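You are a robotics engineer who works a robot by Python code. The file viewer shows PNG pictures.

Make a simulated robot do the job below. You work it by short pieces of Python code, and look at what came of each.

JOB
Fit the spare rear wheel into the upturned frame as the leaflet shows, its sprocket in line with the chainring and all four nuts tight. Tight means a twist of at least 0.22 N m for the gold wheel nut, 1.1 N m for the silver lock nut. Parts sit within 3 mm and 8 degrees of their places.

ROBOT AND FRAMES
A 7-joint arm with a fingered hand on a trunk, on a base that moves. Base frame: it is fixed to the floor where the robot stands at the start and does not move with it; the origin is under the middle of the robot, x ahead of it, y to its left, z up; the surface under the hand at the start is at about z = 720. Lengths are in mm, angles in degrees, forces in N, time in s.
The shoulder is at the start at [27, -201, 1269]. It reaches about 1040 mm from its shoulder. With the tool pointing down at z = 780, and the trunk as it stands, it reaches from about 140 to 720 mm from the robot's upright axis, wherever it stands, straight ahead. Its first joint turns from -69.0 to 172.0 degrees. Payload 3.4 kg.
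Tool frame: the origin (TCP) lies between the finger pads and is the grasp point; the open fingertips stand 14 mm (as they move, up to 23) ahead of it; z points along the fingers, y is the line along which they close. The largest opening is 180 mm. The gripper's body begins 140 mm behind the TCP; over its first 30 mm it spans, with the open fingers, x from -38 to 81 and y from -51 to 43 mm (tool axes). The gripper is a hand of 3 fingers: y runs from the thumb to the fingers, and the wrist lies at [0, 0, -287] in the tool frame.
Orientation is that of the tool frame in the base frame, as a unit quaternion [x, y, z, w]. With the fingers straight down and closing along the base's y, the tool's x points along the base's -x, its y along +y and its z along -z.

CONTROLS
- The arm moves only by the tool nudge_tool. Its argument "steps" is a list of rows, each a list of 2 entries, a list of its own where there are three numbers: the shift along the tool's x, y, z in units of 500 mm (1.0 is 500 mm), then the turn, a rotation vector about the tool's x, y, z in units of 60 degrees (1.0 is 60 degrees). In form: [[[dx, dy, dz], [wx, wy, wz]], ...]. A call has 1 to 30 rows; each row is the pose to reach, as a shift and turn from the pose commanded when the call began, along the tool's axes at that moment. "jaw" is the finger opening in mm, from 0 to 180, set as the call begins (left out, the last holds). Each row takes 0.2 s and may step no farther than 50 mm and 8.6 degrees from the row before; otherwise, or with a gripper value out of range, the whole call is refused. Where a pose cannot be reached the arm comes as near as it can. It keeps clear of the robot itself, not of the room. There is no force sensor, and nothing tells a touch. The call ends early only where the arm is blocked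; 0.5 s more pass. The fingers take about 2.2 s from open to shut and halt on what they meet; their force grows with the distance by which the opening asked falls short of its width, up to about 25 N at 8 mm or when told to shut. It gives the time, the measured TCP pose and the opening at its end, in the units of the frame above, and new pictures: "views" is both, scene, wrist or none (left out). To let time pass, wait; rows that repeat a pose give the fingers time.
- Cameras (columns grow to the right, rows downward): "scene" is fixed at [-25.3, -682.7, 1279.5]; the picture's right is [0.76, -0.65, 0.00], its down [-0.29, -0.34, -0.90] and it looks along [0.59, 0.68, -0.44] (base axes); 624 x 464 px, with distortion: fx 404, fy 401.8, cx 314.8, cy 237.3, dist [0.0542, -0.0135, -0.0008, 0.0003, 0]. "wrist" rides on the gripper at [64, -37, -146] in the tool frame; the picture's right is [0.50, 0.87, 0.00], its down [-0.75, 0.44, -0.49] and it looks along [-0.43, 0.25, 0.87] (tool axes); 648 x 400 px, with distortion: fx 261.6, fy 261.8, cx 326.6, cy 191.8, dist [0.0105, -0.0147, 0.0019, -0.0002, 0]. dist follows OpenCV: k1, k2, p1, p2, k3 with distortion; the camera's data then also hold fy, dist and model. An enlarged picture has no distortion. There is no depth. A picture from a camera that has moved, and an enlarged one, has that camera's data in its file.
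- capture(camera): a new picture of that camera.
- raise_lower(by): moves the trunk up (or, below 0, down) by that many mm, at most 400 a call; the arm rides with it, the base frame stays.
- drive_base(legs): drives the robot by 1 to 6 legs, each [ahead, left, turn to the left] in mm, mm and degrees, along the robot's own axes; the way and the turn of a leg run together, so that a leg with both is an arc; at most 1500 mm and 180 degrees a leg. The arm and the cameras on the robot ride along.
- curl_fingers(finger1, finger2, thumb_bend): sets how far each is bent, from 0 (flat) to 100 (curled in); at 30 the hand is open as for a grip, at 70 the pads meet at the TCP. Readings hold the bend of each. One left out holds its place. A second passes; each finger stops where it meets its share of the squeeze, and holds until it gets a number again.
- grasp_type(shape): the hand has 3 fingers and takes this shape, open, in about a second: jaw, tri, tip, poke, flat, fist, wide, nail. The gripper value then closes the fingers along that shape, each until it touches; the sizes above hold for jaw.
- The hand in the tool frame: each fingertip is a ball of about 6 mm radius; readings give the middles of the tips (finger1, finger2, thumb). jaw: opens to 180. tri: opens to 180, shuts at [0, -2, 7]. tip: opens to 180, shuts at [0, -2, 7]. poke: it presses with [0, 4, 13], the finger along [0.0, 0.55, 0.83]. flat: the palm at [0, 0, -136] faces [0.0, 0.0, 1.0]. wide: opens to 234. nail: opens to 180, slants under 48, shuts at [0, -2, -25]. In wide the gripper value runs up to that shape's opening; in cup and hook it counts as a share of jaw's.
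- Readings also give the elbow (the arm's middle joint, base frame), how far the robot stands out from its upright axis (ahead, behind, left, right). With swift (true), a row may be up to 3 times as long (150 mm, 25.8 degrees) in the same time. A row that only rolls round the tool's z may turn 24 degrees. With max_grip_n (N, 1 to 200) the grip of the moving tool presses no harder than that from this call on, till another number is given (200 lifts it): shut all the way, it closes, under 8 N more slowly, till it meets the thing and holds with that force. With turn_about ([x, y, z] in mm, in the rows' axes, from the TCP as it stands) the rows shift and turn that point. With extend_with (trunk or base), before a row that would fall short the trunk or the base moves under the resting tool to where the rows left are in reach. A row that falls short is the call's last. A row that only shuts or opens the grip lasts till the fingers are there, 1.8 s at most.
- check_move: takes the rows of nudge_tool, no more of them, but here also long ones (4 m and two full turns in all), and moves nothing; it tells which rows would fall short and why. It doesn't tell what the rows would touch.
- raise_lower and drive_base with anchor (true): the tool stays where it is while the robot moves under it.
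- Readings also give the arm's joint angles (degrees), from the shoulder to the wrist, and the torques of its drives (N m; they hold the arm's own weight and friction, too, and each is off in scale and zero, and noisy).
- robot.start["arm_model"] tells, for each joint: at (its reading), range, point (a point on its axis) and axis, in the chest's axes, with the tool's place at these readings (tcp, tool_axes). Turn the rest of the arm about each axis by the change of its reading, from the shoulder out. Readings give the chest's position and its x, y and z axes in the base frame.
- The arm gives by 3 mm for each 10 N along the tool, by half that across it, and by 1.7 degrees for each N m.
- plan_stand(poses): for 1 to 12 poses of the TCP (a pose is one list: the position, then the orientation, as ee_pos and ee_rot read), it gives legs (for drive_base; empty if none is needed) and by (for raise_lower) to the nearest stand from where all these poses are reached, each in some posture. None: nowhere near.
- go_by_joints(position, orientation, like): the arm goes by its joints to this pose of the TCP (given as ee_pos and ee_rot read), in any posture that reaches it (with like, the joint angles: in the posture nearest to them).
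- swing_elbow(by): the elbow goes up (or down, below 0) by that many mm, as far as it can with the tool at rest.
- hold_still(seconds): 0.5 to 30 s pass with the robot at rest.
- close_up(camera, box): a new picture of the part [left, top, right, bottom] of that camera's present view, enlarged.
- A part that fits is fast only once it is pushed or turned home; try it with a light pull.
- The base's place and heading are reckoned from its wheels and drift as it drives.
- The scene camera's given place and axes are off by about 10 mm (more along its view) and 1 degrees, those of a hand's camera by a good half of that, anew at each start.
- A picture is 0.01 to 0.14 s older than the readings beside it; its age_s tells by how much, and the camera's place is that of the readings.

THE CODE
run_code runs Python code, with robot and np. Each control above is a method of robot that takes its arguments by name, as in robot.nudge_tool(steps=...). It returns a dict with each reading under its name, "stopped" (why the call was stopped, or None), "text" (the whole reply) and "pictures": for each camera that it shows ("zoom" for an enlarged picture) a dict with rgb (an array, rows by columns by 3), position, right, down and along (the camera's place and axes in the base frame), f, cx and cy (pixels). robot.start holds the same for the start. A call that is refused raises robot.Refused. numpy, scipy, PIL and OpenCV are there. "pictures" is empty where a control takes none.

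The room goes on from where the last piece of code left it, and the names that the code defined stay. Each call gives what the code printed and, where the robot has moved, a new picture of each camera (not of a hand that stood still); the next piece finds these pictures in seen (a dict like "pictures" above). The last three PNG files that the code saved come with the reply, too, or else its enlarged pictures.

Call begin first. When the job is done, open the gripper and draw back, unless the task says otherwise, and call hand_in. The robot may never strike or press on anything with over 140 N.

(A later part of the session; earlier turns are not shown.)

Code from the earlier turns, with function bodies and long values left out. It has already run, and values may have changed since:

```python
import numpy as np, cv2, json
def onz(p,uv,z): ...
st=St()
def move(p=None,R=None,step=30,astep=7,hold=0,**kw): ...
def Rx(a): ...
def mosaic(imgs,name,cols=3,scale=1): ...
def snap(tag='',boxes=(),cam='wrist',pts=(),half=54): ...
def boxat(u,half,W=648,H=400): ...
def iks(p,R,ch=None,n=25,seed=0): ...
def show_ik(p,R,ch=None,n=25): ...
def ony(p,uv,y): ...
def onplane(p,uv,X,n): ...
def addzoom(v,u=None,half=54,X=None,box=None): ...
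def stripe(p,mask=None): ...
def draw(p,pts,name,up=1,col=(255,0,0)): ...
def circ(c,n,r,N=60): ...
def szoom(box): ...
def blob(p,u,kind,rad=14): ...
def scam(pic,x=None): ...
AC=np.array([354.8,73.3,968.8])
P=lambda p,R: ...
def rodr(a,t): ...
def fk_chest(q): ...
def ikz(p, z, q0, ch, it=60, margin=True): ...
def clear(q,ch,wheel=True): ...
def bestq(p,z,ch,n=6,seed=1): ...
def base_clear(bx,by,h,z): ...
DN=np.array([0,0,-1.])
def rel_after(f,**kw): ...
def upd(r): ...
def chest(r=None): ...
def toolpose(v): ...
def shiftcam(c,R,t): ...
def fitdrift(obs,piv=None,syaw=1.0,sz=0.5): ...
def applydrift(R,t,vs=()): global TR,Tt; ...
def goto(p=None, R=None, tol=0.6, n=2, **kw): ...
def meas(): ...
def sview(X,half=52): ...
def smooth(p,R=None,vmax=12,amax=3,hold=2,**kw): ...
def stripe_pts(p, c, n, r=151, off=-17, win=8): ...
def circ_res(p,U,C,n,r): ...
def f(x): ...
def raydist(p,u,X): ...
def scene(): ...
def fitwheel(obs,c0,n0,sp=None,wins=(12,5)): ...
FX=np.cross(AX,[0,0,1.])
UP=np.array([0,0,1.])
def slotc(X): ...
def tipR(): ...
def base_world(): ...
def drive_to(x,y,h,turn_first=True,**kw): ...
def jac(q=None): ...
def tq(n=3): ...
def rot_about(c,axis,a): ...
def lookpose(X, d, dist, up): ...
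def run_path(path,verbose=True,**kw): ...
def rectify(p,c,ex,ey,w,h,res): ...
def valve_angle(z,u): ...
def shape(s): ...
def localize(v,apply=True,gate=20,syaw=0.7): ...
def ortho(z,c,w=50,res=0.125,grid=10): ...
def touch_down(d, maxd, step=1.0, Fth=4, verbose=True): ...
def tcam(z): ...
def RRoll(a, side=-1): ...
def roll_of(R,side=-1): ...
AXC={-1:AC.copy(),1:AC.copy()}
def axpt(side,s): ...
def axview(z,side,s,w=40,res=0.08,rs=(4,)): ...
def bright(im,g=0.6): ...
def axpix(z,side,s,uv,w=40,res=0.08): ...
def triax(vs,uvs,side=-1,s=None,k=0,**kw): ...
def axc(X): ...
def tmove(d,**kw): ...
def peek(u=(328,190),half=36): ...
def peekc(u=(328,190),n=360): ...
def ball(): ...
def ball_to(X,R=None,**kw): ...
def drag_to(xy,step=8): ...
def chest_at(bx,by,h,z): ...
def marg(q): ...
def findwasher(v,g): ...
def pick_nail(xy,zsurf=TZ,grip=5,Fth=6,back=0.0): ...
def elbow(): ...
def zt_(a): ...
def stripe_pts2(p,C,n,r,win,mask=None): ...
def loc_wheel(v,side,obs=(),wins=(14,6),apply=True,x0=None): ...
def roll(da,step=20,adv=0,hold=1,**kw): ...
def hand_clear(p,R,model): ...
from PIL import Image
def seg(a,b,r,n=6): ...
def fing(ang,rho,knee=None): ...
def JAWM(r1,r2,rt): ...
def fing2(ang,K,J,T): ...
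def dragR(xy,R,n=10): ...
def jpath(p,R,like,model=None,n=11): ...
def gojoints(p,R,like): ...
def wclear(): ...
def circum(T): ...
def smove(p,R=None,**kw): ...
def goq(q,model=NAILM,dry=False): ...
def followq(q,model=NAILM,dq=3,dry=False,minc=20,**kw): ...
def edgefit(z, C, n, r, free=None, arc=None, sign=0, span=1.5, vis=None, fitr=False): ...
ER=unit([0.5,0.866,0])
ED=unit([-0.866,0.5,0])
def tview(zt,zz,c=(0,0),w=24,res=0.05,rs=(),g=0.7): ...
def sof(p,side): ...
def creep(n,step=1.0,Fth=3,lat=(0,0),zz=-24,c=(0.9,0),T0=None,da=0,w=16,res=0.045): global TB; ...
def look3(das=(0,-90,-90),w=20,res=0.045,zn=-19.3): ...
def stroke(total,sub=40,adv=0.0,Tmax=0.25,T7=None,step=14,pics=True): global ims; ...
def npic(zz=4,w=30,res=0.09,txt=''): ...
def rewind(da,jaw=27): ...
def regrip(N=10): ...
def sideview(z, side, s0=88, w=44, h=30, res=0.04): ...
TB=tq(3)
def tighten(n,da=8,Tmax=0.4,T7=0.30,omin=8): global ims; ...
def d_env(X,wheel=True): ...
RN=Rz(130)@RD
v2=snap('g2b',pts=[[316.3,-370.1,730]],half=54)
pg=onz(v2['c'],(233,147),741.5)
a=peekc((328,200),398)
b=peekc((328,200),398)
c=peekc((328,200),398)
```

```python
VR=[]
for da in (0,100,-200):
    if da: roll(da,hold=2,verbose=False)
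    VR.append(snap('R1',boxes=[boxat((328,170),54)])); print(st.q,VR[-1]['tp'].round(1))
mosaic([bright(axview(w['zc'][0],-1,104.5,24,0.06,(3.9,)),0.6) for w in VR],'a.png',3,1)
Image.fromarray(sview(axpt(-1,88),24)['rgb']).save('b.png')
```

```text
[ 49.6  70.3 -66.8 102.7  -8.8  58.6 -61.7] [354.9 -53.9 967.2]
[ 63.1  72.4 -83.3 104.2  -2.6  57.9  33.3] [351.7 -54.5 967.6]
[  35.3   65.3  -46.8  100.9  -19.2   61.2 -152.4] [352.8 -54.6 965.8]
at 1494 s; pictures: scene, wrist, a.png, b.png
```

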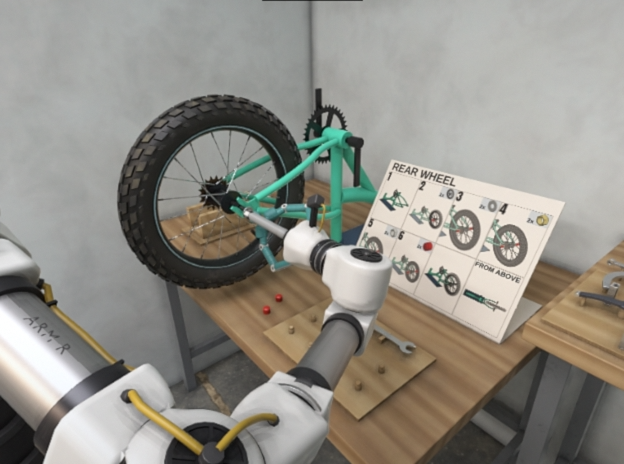

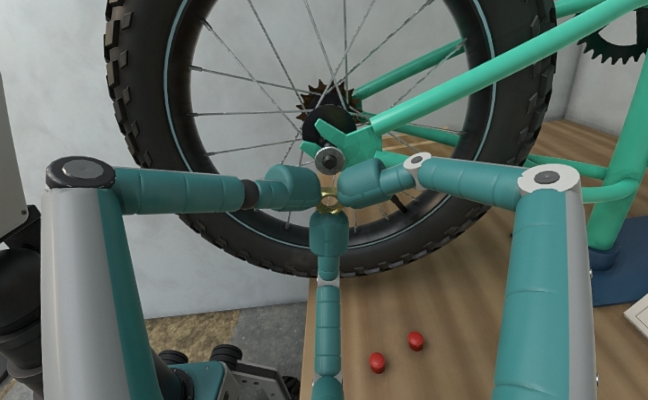

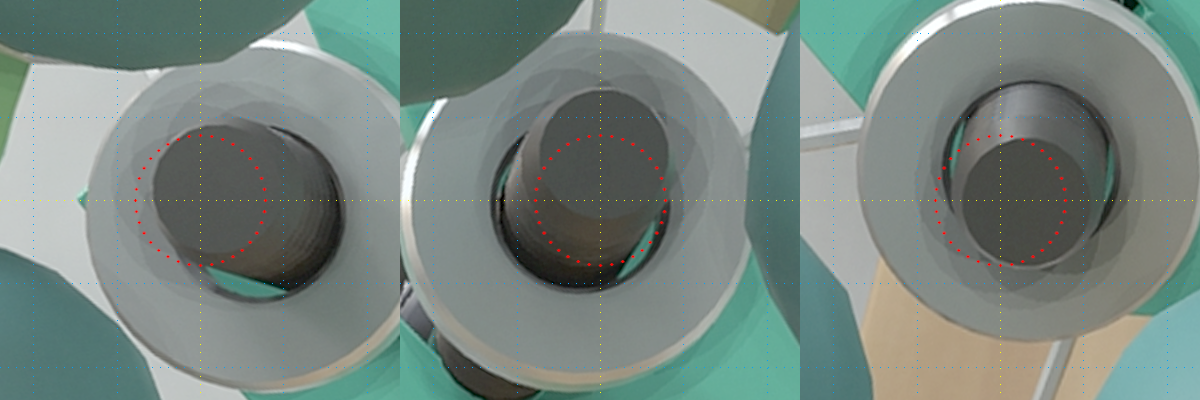

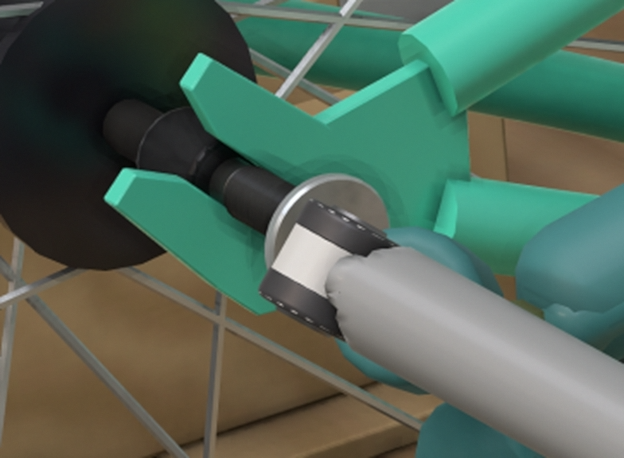

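```python
X=triax(VR,[(217,190),(202,152),(226,203)],side=-1,s=104.5,w=24,res=0.06); print(X); d=axc(X[0])-axc(axpt(-1,104.5)); print(d)
AXC[-1]=AXC[-1]+FX*d[0]+UP*d[1]; STL=sof(X[0],-1)-1.8; print(STL)
a0=roll_of(st.cR,-1); print(a0)
goto(axpt(-1,STL-19+9.5),RRoll(a0,-1),step=8,tol=0.5)
look3((0,90,-90))
```

```text
(array([354.1, -34.7, 969.4]), [0.9, 1.7, 0.9])
[ 1.   1.  -1.5]
104.23181770580292
130.0056413066045
t=1497 p [353.9 -22.6 970.3] err [-0.6  1.3 -1.6] werr [-0.07, 0.05, -0.06] open 11.5 q [  36.8   62.5  -47.6  102.7  -21.8   57.5 -149.7]
94.3 [-1.   0.4  0. ] [  36.8   62.5  -47.6  102.7  -21.8   57.5 -149.7]
95.8 [-0.4  1.5  0. ] [ 50.8  68.4 -67.4 105.4  -9.9  54.  -69.9]
95.5 [0.2 1.4 0. ] [  37.4   63.1  -48.4  103.1  -21.2   57.2 -150.3]
at 1500 s; pictures: scene, wrist, a.png, b.png
```

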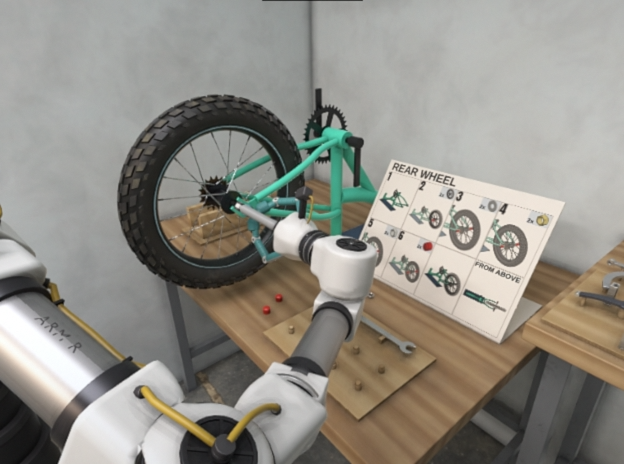

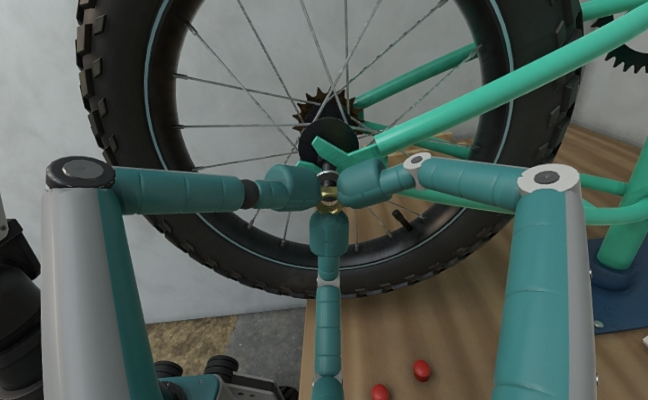

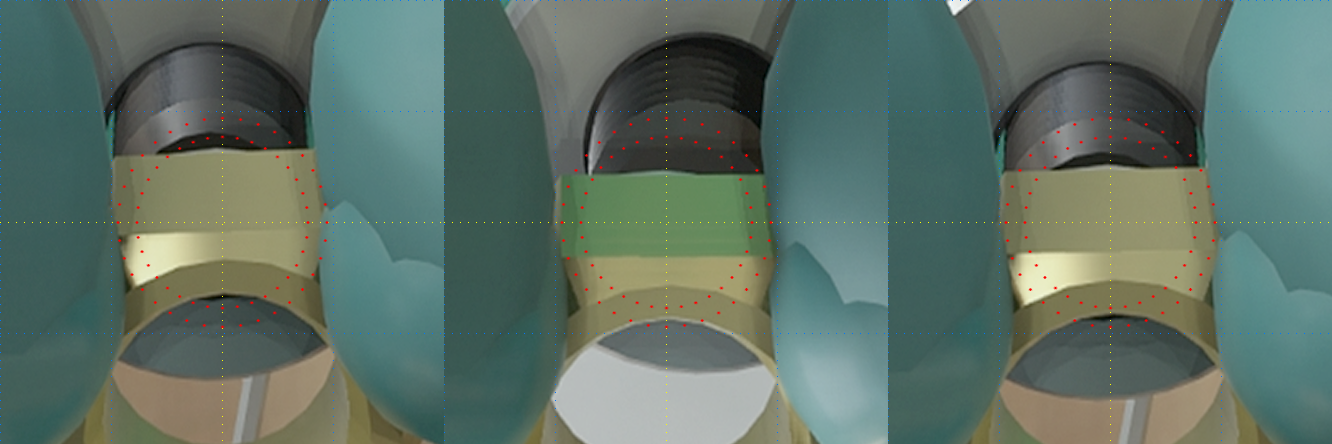

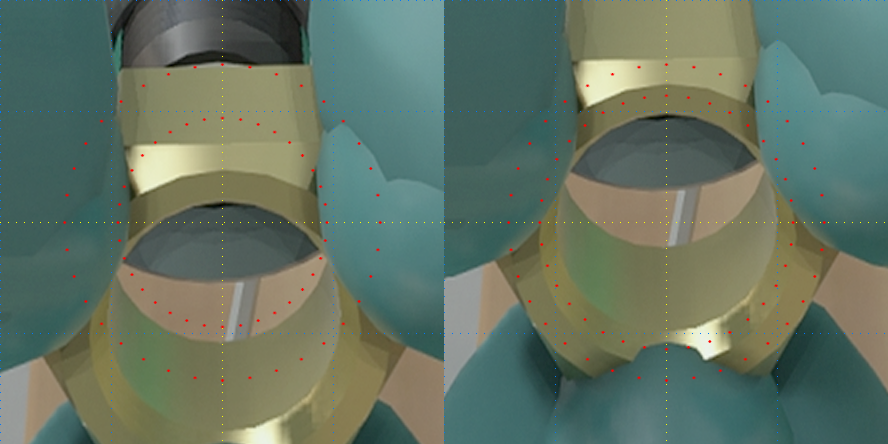

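```python
tmove(ED*1.1+ER*-0.4+np.array([0,0,5]),step=2,hold=2,verbose=False)
creep(12,1.0,3.5,w=24,res=0.07,zz=-22)
```

```text
[(91.1, 89.2, 1.3), (88.8, 88.2, 1.1), (87.6, 87.2, 0.3), (87.1, 86.2, -0.1), (86.9, 85.2, 1.0), (84.8, 84.2, 0.4), (85.1, 83.2, 2.2), (85.0, 82.2, 2.1), (82.7, 81.2, 1.2), (79.8, 80.2, 1.9), (79.5, 79.2, 0.9), (78.9, 78.2, 1.5)]
at 1510 s; pictures: scene, wrist, a.png
```

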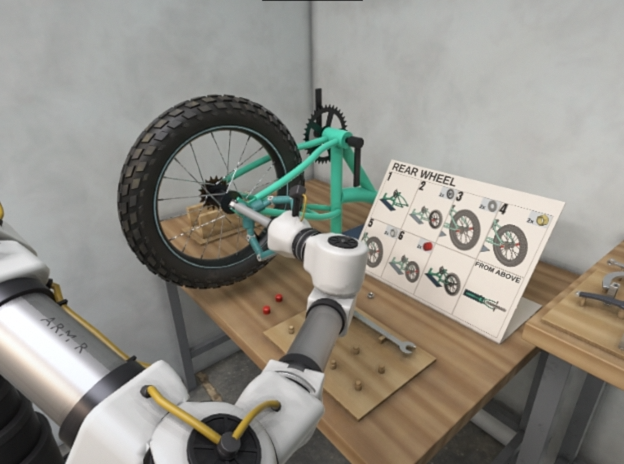

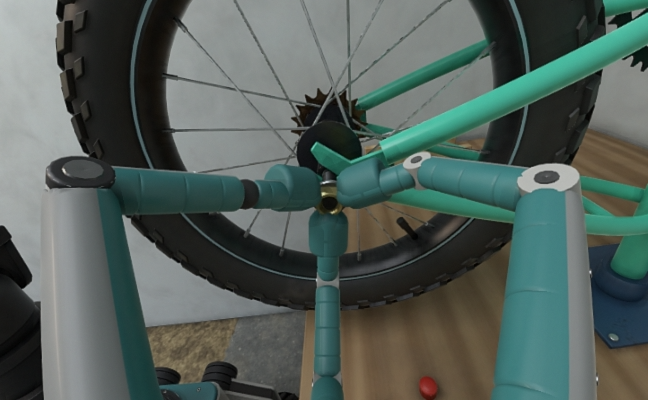

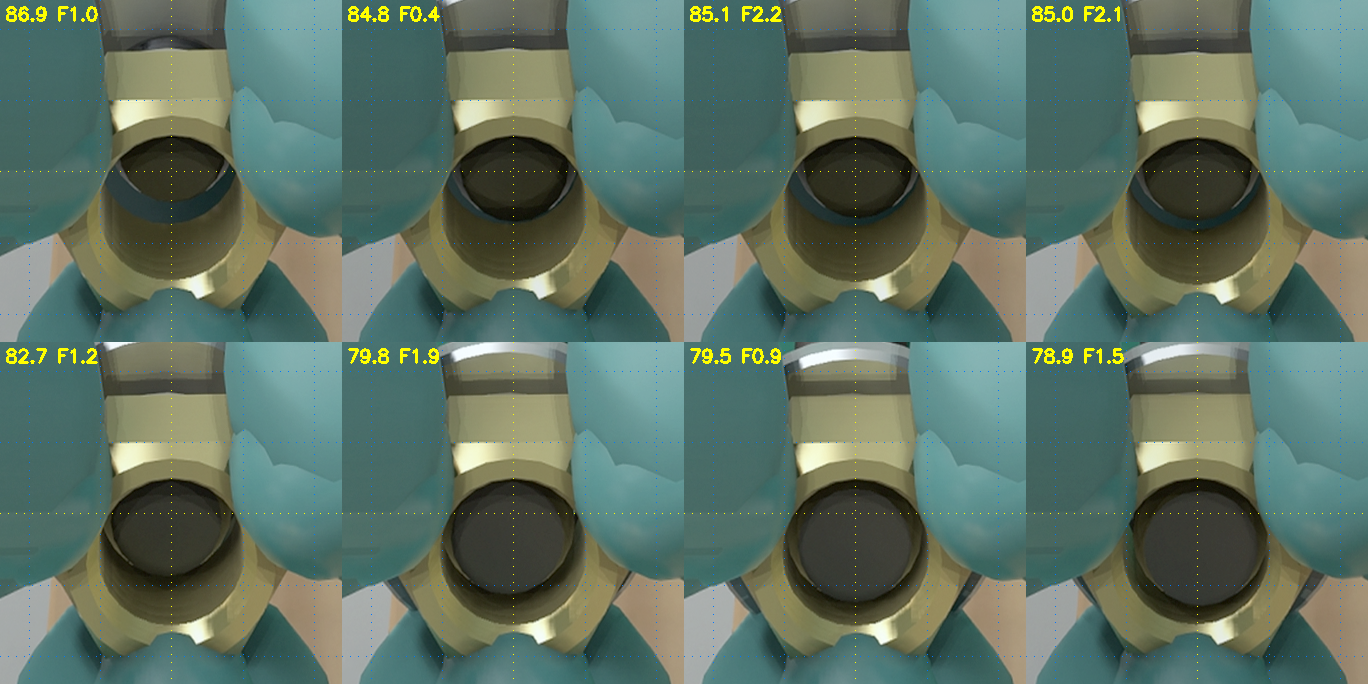

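```python
creep(4,1.3,4,w=24,res=0.07,zz=-22,T0=1)
cpN=st.cp.copy(); print(sof(st.p,-1))
move(jaw=18,hold=4); Image.fromarray(npic(zz=-22)).save('b.png'); print(st.r['fingertips'])
creep(16,1.4,4.5,w=40,res=0.115,zz=-24,T0=1)
```

```text
[(77.9, 76.9, 1.5), (76.5, 75.6, 2.4), (74.5, 74.3, 2.0), (72.9, 73.0, 1.9)]
72.88667952201861
t=1514 p [355.4  -1.6 968.6] err [ 1.1  0.1 -2.3] werr [-0.07, 0.05, -0.06] open 17.2 q [  38.    60.9  -49.1  104.   -23.1   54.7 -148.9]
[[12.6, 8.0, -24.2], [-12.8, 7.1, -25.7], [-0.6, -15.0, -23.4]]
[(73.3, 71.6, 1.7), (71.0, 70.2, 2.0), (69.5, 68.8, 2.5), (67.4, 67.4, 3.2), (67.3, 66.0, 2.6), (64.3, 64.6, 2.3), (64.3, 63.2, 1.6), (62.3, 61.8, 2.9), (60.9, 60.4, 2.5), (60.1, 59.0, 2.6), (59.5, 57.6, 3.1), (57.7, 56.2, 3.1), (56.0, 54.8, 2.9), (55.1, 53.4, 3.6), (54.7, 52.0, 6.6)]
at 1524 s; pictures: scene, wrist, b.png, a.png
```

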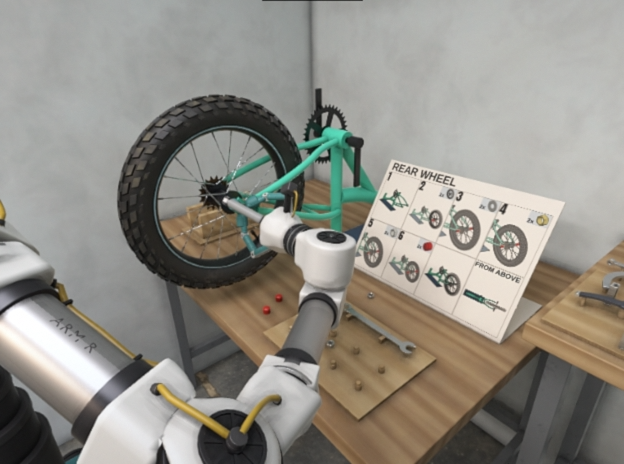

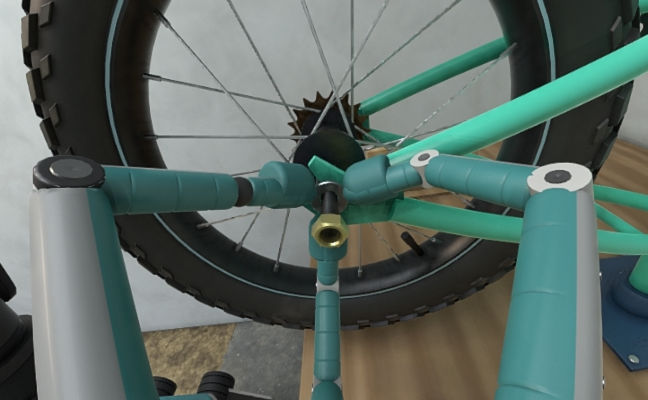

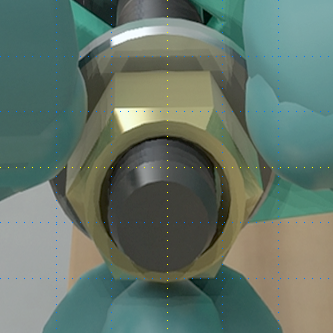

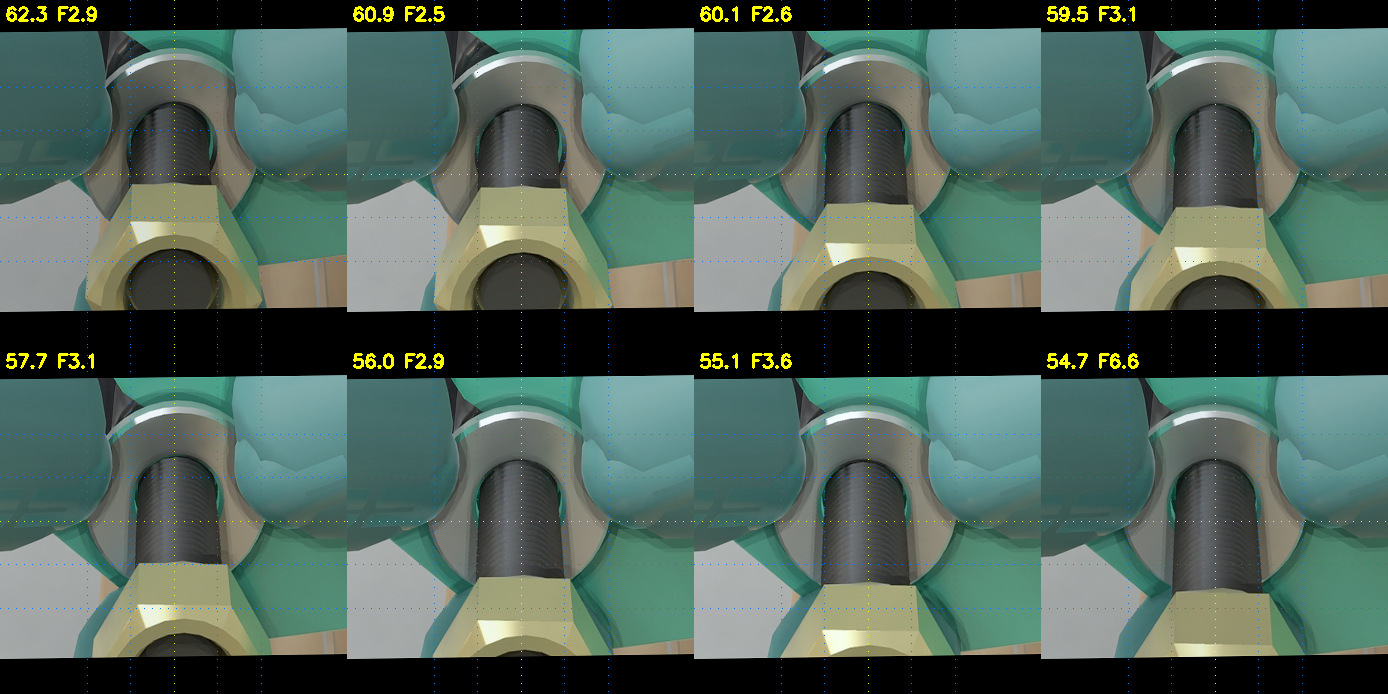

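```python
move(cpN-st.cR[:,2]*6.0,step=14,hold=0,jaw=25,max_grip_n=200,verbose=False)
move(jaw=0,max_grip_n=8,hold=3); print(st.r['fingertips'],sof(st.p,-1))
Image.fromarray(cv2.resize(npic(zz=-22,w=40,res=0.08),None,fx=1.5,fy=1.5)).save('a.png')
```

```text
t=1527 p [353.3  -9.6 970.3] err [-0.9 -1.9 -0.6] werr [-0.07, 0.05, -0.06] open 11.5 q [  37.8   61.8  -49.   104.   -22.3   55.3 -149.5]
[[10.4, 6.3, -24.7], [-9.4, 6.5, -24.4], [0.3, -10.3, -25.9]] 80.93286746766616
at 1527 s; pictures: scene, wrist, a.png
```

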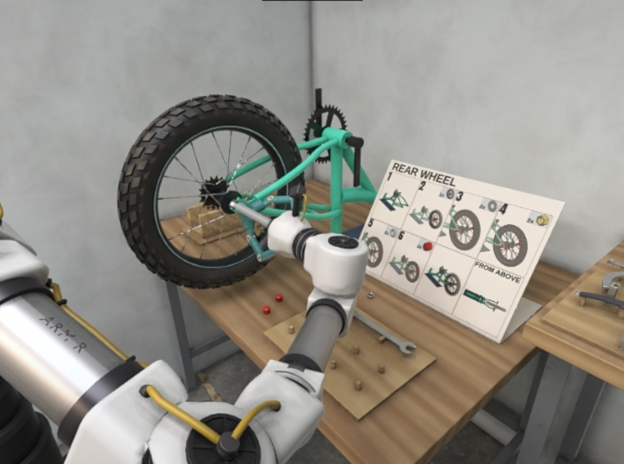

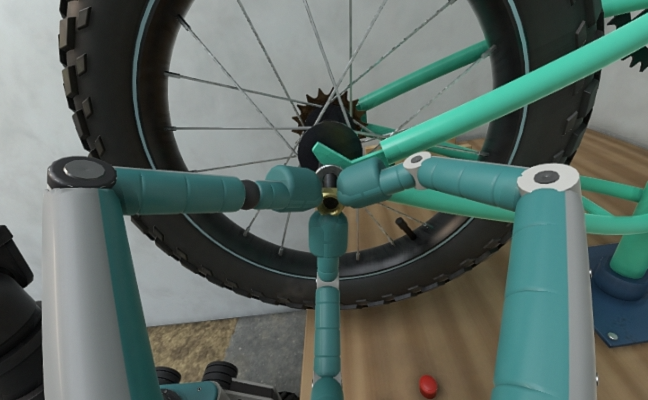

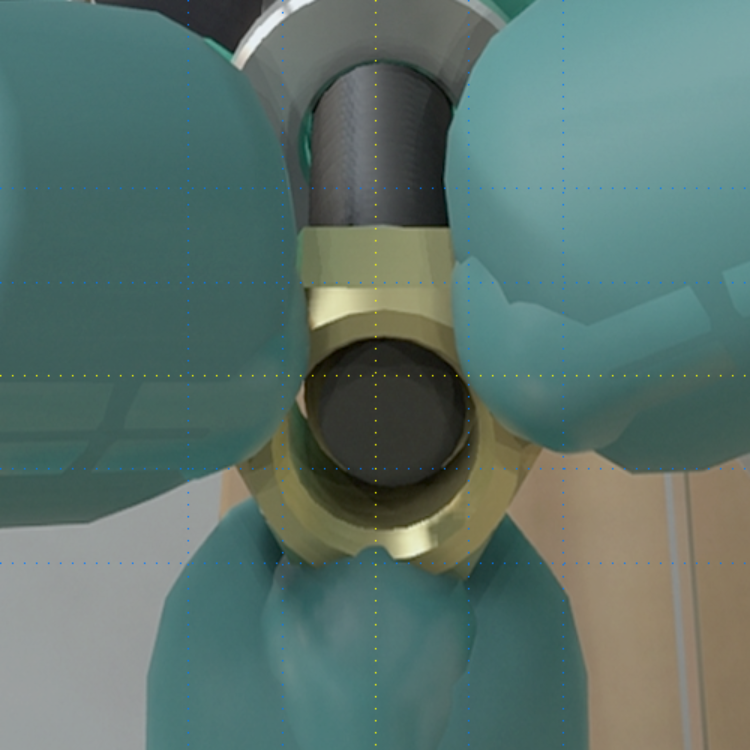

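```python
move(st.cp+st.cR[:,2]*11,step=3,hold=0,verbose=False)
creep(10,1.3,4.5,w=30,res=0.085,zz=-22,T0=1)
```

```text
[(67.2, 66.7, 2.7), (67.9, 65.4, 3.2), (65.5, 64.1, 2.1), (64.8, 62.8, 2.6), (63.6, 61.5, 1.8), (62.2, 60.2, 1.7), (61.0, 58.9, 1.3), (60.7, 57.6, 3.3), (60.0, 56.3, 6.3)]
at 1536 s; pictures: scene, wrist, a.png
```

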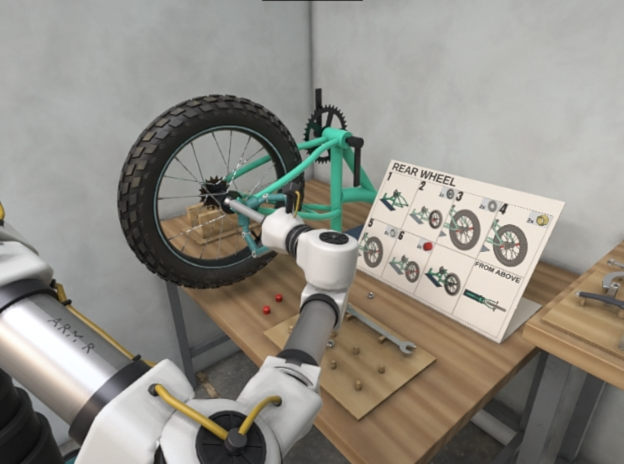

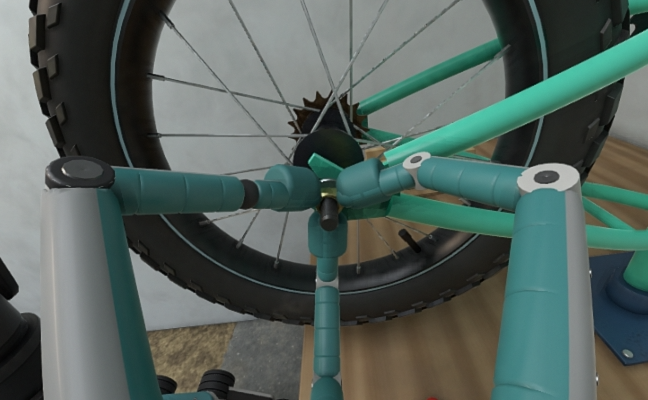

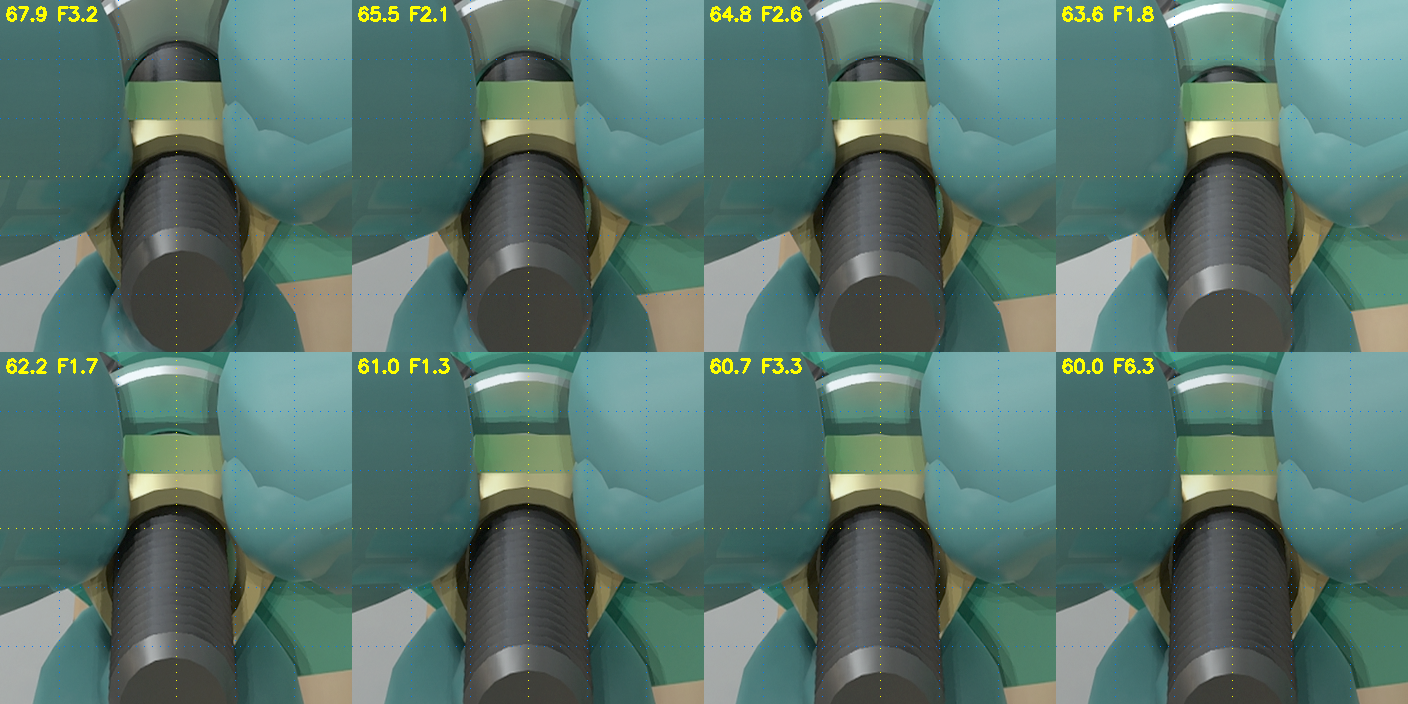

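```python
_npic=npic
def npic(zz=None,**kw):
    if zz is None: zz=-22 if st.r['fingertips'][2][2]<-10 else 4
    return _npic(zz=zz,**kw)
tmove([0,0,-0.8],hold=1,verbose=False); print(TB[6],st.r['joint torques'][6])
o=stroke(320,40,0.9,0.3,TB[6]); print(st.q)
```

```text
0.3133333333333333 0.26
q7 s F T werr open [(-114, 59.7, 4.1, 0.05, -0.1, 12.7), (-79, 59.5, 4.4, 0.04, -0.4, 12.8), (-43, 59.1, 7.1, -0.01, 0.1, 12.6), (-8, 59.0, 11.0, 0.05, 0.0, 12.5), (29, 58.9, 11.5, 0.08, -0.3, 12.5), (65, 58.8, 11.1, 0.08, -0.2, 12.5), (102, 58.1, 16.0, 0.08, -0.1, 12.8), (139, 57.9, 16.9, 0.07, -0.2, 12.9)]
[  92.    67.2 -118.   112.3   14.2   47.2  138.6]
at 1547 s; pictures: scene, wrist, a.png
```

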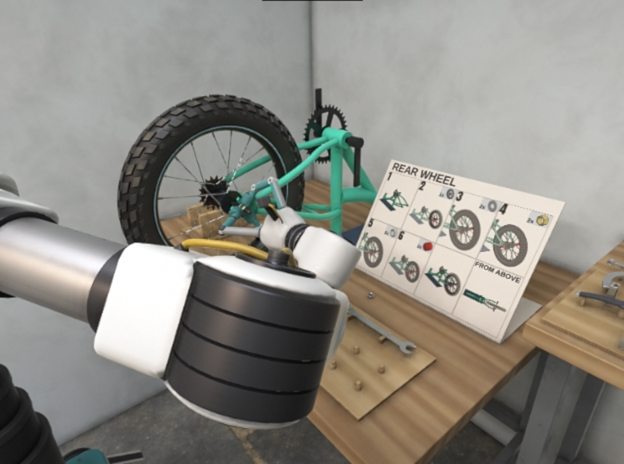

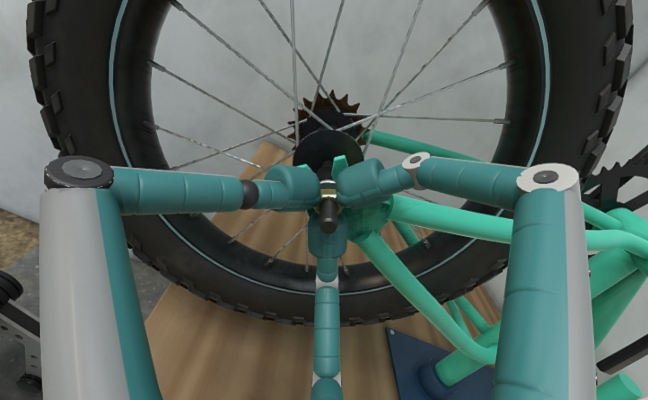

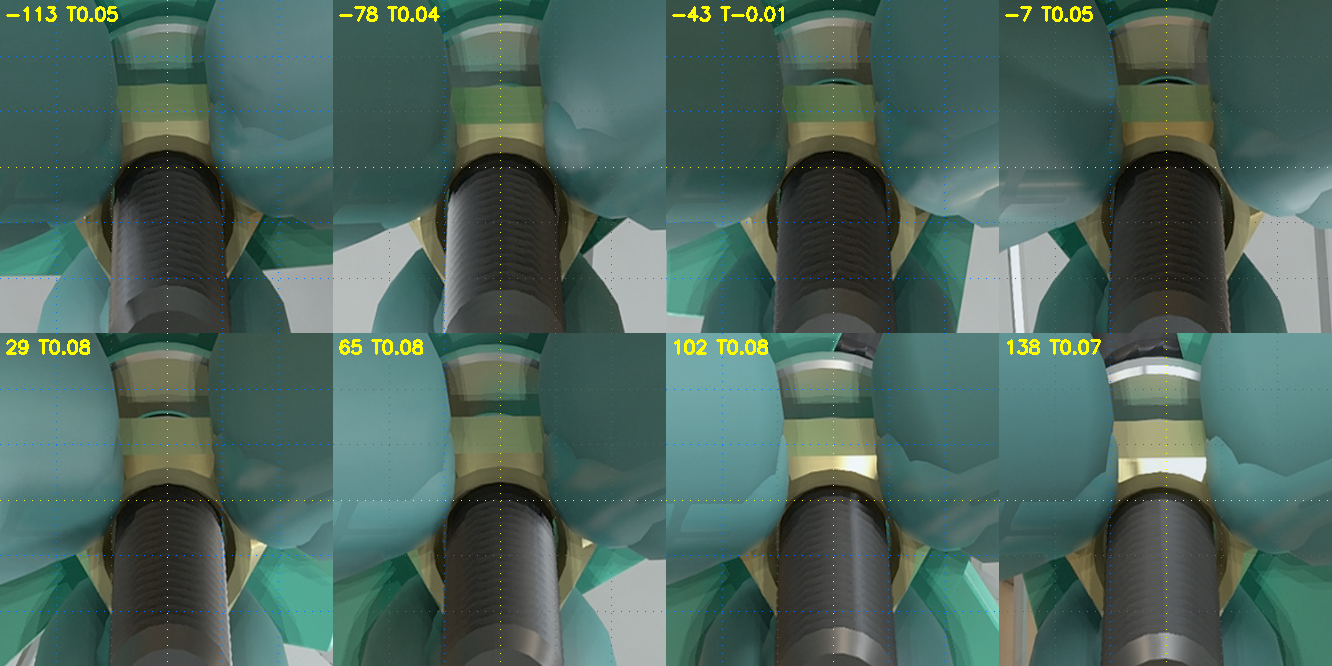

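```python
print(elbow().round(0),clear(st.q,chest()))
move(jaw=28,max_grip_n=200,hold=4,verbose=False); a=npic(); upd(robot.hold_still(seconds=3)); b=npic()
mosaic([a,b],'b.png',2,1.4)
```

```text
[  81. -483. 1109.] (np.float64(74.41837295220299), (4, 'frame'))
at 1552 s; pictures: scene, wrist, b.png
```

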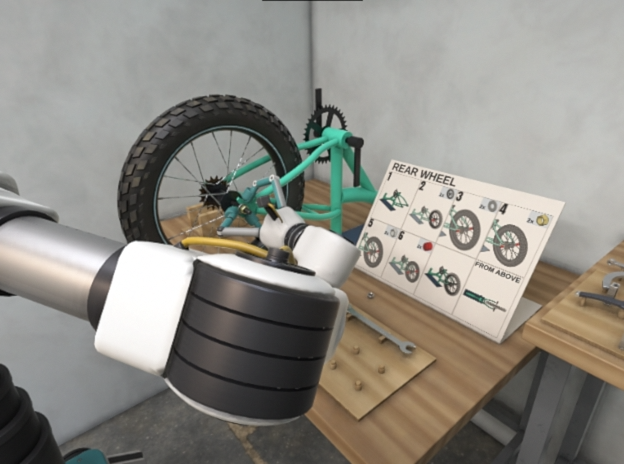

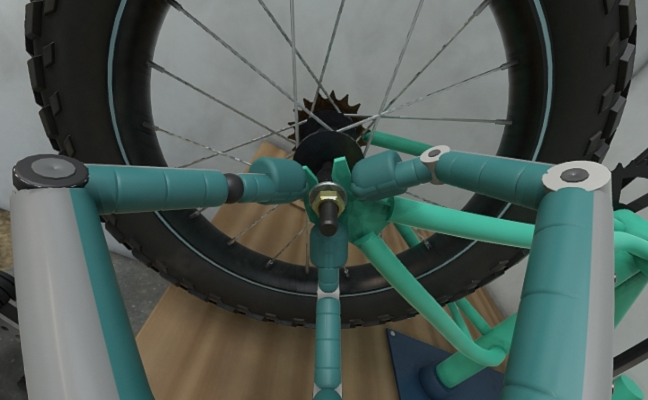

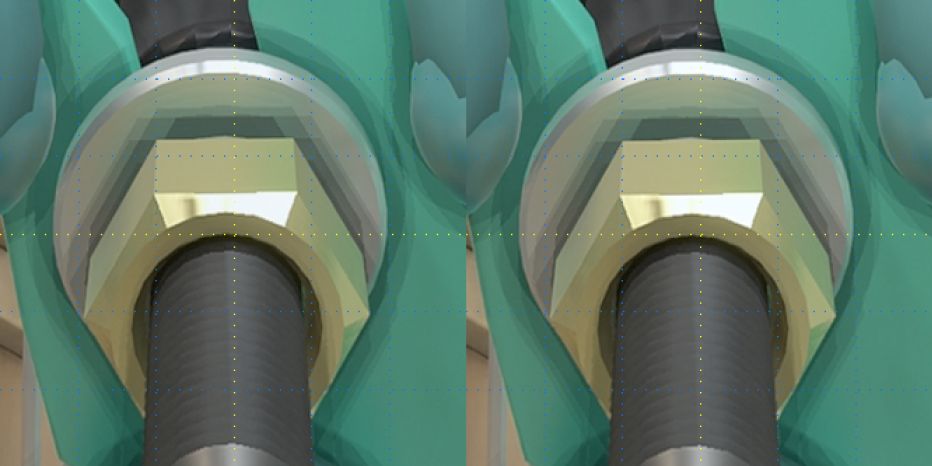

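```python
tmove([0,0,-72],step=14,hold=0,verbose=False)
shape('jaw'); move(jaw=28,hold=1,max_grip_n=200,verbose=False)
roll(-300,step=22,hold=1,verbose=False)
goto(axpt(-1,102),step=10,n=1); goto(axpt(-1,88.6),step=5,tol=0.5)
regrip(10); TB=tq(2)
o=stroke(300,50,0.8,0.2,0.30)
```

```text
t=1564 p [354.7 -32.4 969.8] err [-2.3 -1.4 -0.8] werr [0.36, 0.07, -0.01] open 28.6 q [  56.1   69.7  -74.5  105.    -6.3   55.  -143.3]
t=1566 p [354.5 -17.6 969.9] err [-0.1 -0.7 -1. ] werr [0.36, 0.07, -0.01] open 28.6 q [  56.    68.6  -74.2  105.9   -6.9   53.1 -142.8]
[[9.8, 5.5, 6.3], [-10.4, 6.1, 7.3], [-0.7, -12.0, 7.3]] 11.9 88.6
q7 s F T werr open [(-96, 88.7, 0.8, 0.04, -0.1, 11.9), (-50, 88.5, 4.4, 0.03, 0.1, 11.9), (-3, 89.1, 4.7, 0.0, -0.1, 12.0), (43, 87.9, 8.2, 0.09, -0.3, 11.1), (90, 87.6, 11.6, 0.07, 0.0, 11.4), (139, 87.8, 12.4, -0.01, -0.0, 11.5)]
at 1578 s; pictures: scene, wrist, b.png, a.png
```

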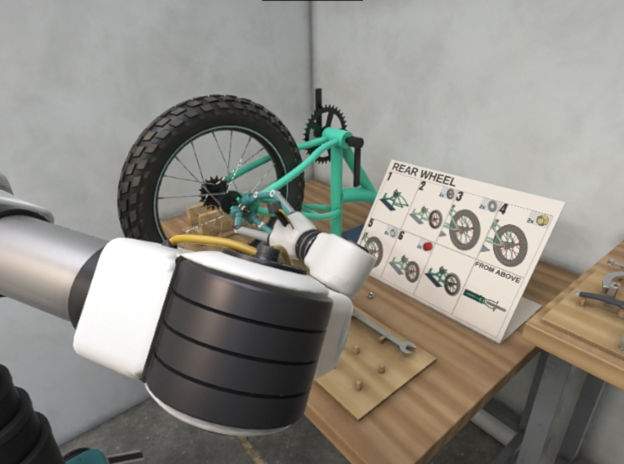

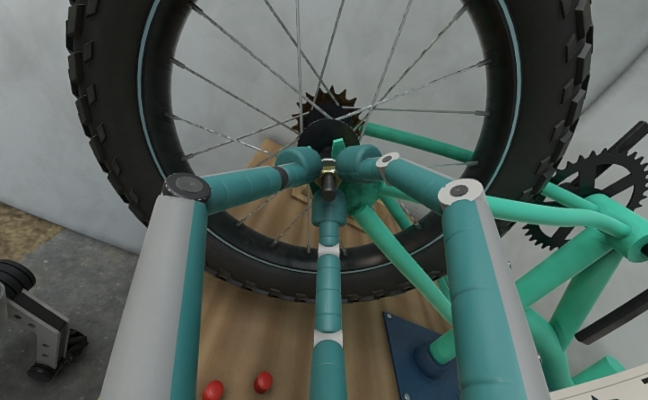

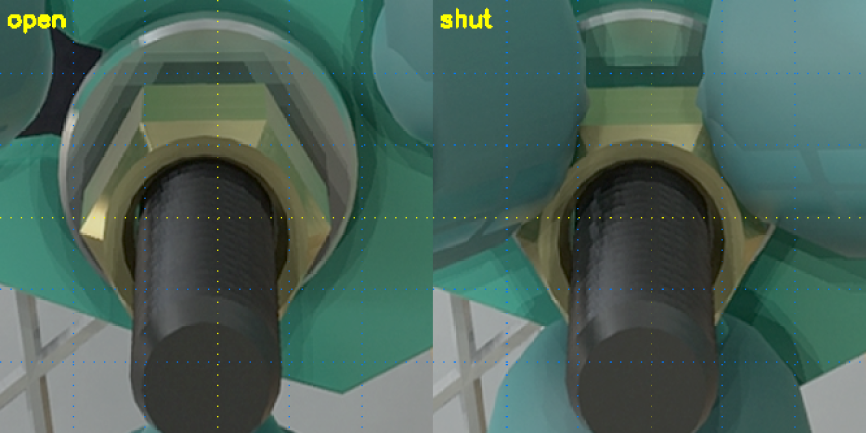

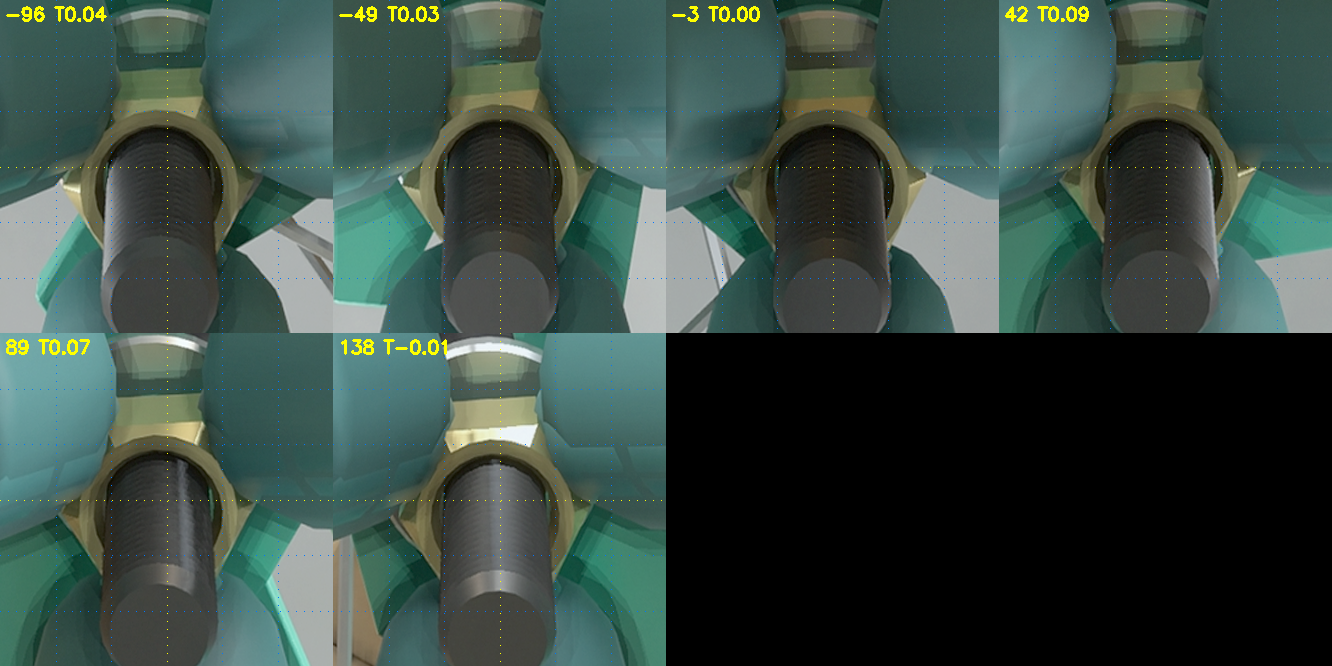

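```python
for k,adv in enumerate((0.7,0.5,0.0)):
    rewind(303); regrip(10); TB=tq(1)
    o=stroke(300,50 if k<2 else 30,adv,0.16,0.30); print(st.q,elbow().round(0),clear(st.q,chest()))
    if abs(o[-1][3])>0.16 or st.fail or st.r['opening']<8: break
```

```text
[[10.4, 5.7, 7.2], [-10.1, 5.6, 6.3], [0.5, -11.0, 6.2]] 12.9 87.5
q7 s F T werr open [(-96, 87.5, 2.4, 0.06, -0.2, 12.0), (-50, 88.7, 2.9, 0.05, 0.0, 11.9), (-4, 87.8, 6.6, 0.05, 0.1, 11.9), (43, 87.5, 10.1, 0.08, -0.1, 12.3), (90, 86.8, 10.0, 0.06, 0.2, 12.7), (136, 86.8, 14.2, 0.08, 0.2, 12.4)]
[  95.7   69.1 -122.2  110.1   13.9   52.6  136.3] [  67. -481. 1111.] (np.float64(70.18729287232372), (2, 'scam'))
[[9.0, 6.2, 6.9], [-10.7, 5.7, 6.9], [-0.6, -10.4, 7.1]] 12.0 89.4
q7 s F T werr open [(-98, 89.2, 3.8, 0.06, -0.1, 12.2), (-53, 87.9, 3.9, 0.07, -0.1, 13.7), (-6, 87.9, 6.5, 0.0, -0.2, 13.2), (41, 88.5, 9.3, 0.09, -0.0, 12.6), (87, 88.4, 11.1, 0.07, 0.2, 12.7), (134, 88.4, 15.0, 0.03, 0.3, 12.8)]
[  94.8   69.3 -121.3  110.2   13.4   52.   133.7] [  67. -486. 1112.] (np.float64(69.62899703094533), (2, 'scam'))
[[9.3, 4.8, 7.0], [-11.4, 5.7, 7.9], [0.0, -10.6, 5.9]] 14.2 86.2
q7 s F T werr open [(-120, 88.7, 3.0, 0.05, -0.0, 13.5), (-92, 86.8, 3.4, 0.08, 0.3, 13.6), (-64, 87.6, 3.8, -0.02, 0.3, 14.1), (-36, 88.9, 4.4, 0.05, -0.2, 12.6), (-8, 88.3, 6.7, 0.09, 0.2, 13.6), (19, 88.3, 6.8, 0.08, -0.0, 13.6), (48, 87.4, 8.2, 0.1, 0.4, 14.0), (75, 87.4, 6.8, 0.08, 0.3, 14.0), (103, 87.4, 10.3, 0.06, -0.2, 13.9), (131, 86.5, 13.0, 0.08, 0.0, 14.9)]
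[  93.8   69.3 -120.   109.8   13.    52.3  131.1] [  64. -485. 1110.] (np.float64(70.15621104557655), (2, 'scam'))
at 1632 s; pictures: scene, wrist, b.png, a.png
```

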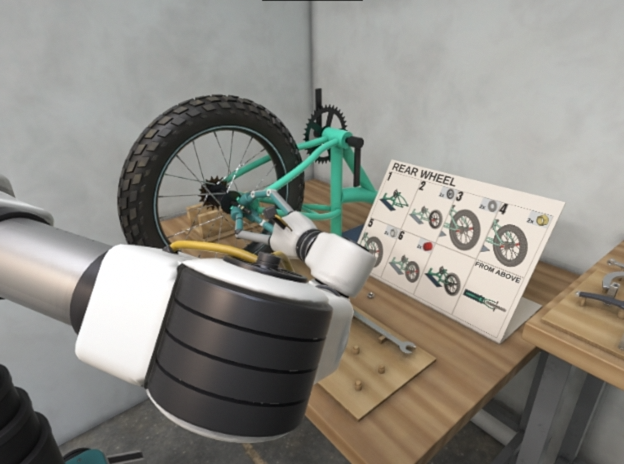

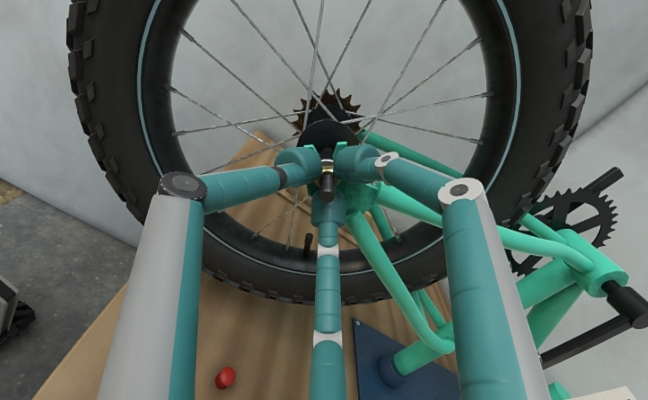

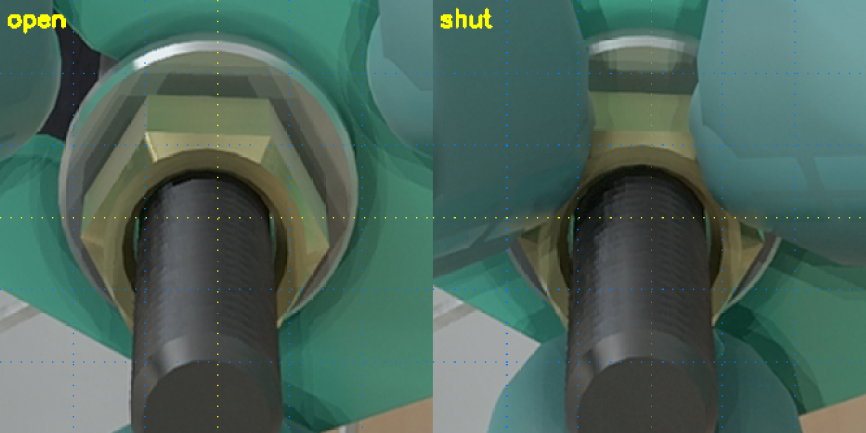

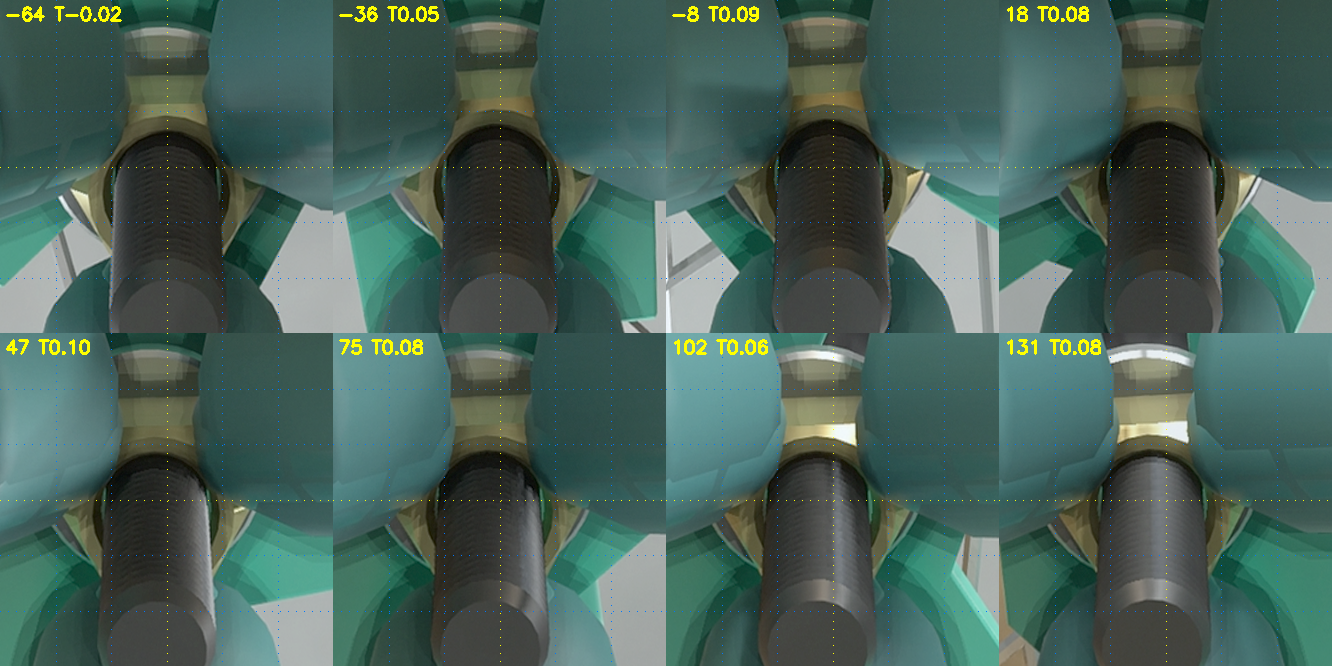

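```python
move(jaw=27,max_grip_n=200,hold=3,verbose=False); tmove([0,0,-1.3],hold=0,verbose=False); rewind(303); regrip(11); TB=tq(1)
o=stroke(315,15,0.0,0.2,0.30); print(st.q,elbow().round(0),roll_of(st.cR,-1))
```

```text
[[10.3, 5.9, 7.2], [-10.0, 6.0, 8.5], [0.1, -11.2, 7.0]] 10.0 87.1
q7 s F T werr open [(-136, 86.9, -0.8, 0.07, -0.2, 10.6), (-122, 87.0, -0.5, 0.02, -0.0, 11.0), (-108, 86.8, 2.1, 0.05, 0.2, 11.0), (-95, 87.1, 1.3, 0.06, -0.3, 10.3), (-82, 88.7, 1.8, 0.06, -0.5, 10.3), (-67, 88.5, 2.3, 0.05, -0.3, 10.6), (-53, 88.5, 3.7, 0.12, -0.2, 10.6), (-40, 88.6, 3.6, 0.16, -0.3, 10.7), (-26, 88.6, 5.2, 0.16, -0.4, 10.8), (-12, 88.4, 4.2, 0.12, -0.2, 10.8), (2, 88.5, 5.4, 0.17, -0.2, 10.8), (16, 88.5, 7.0, 0.23, -0.4, 11.3)]
[ 74.1  70.4 -96.8 108.    3.1  51.8  15.9] [  50. -487. 1073.] -41.9943586933954
at 1654 s; pictures: scene, wrist, b.png, a.png
```

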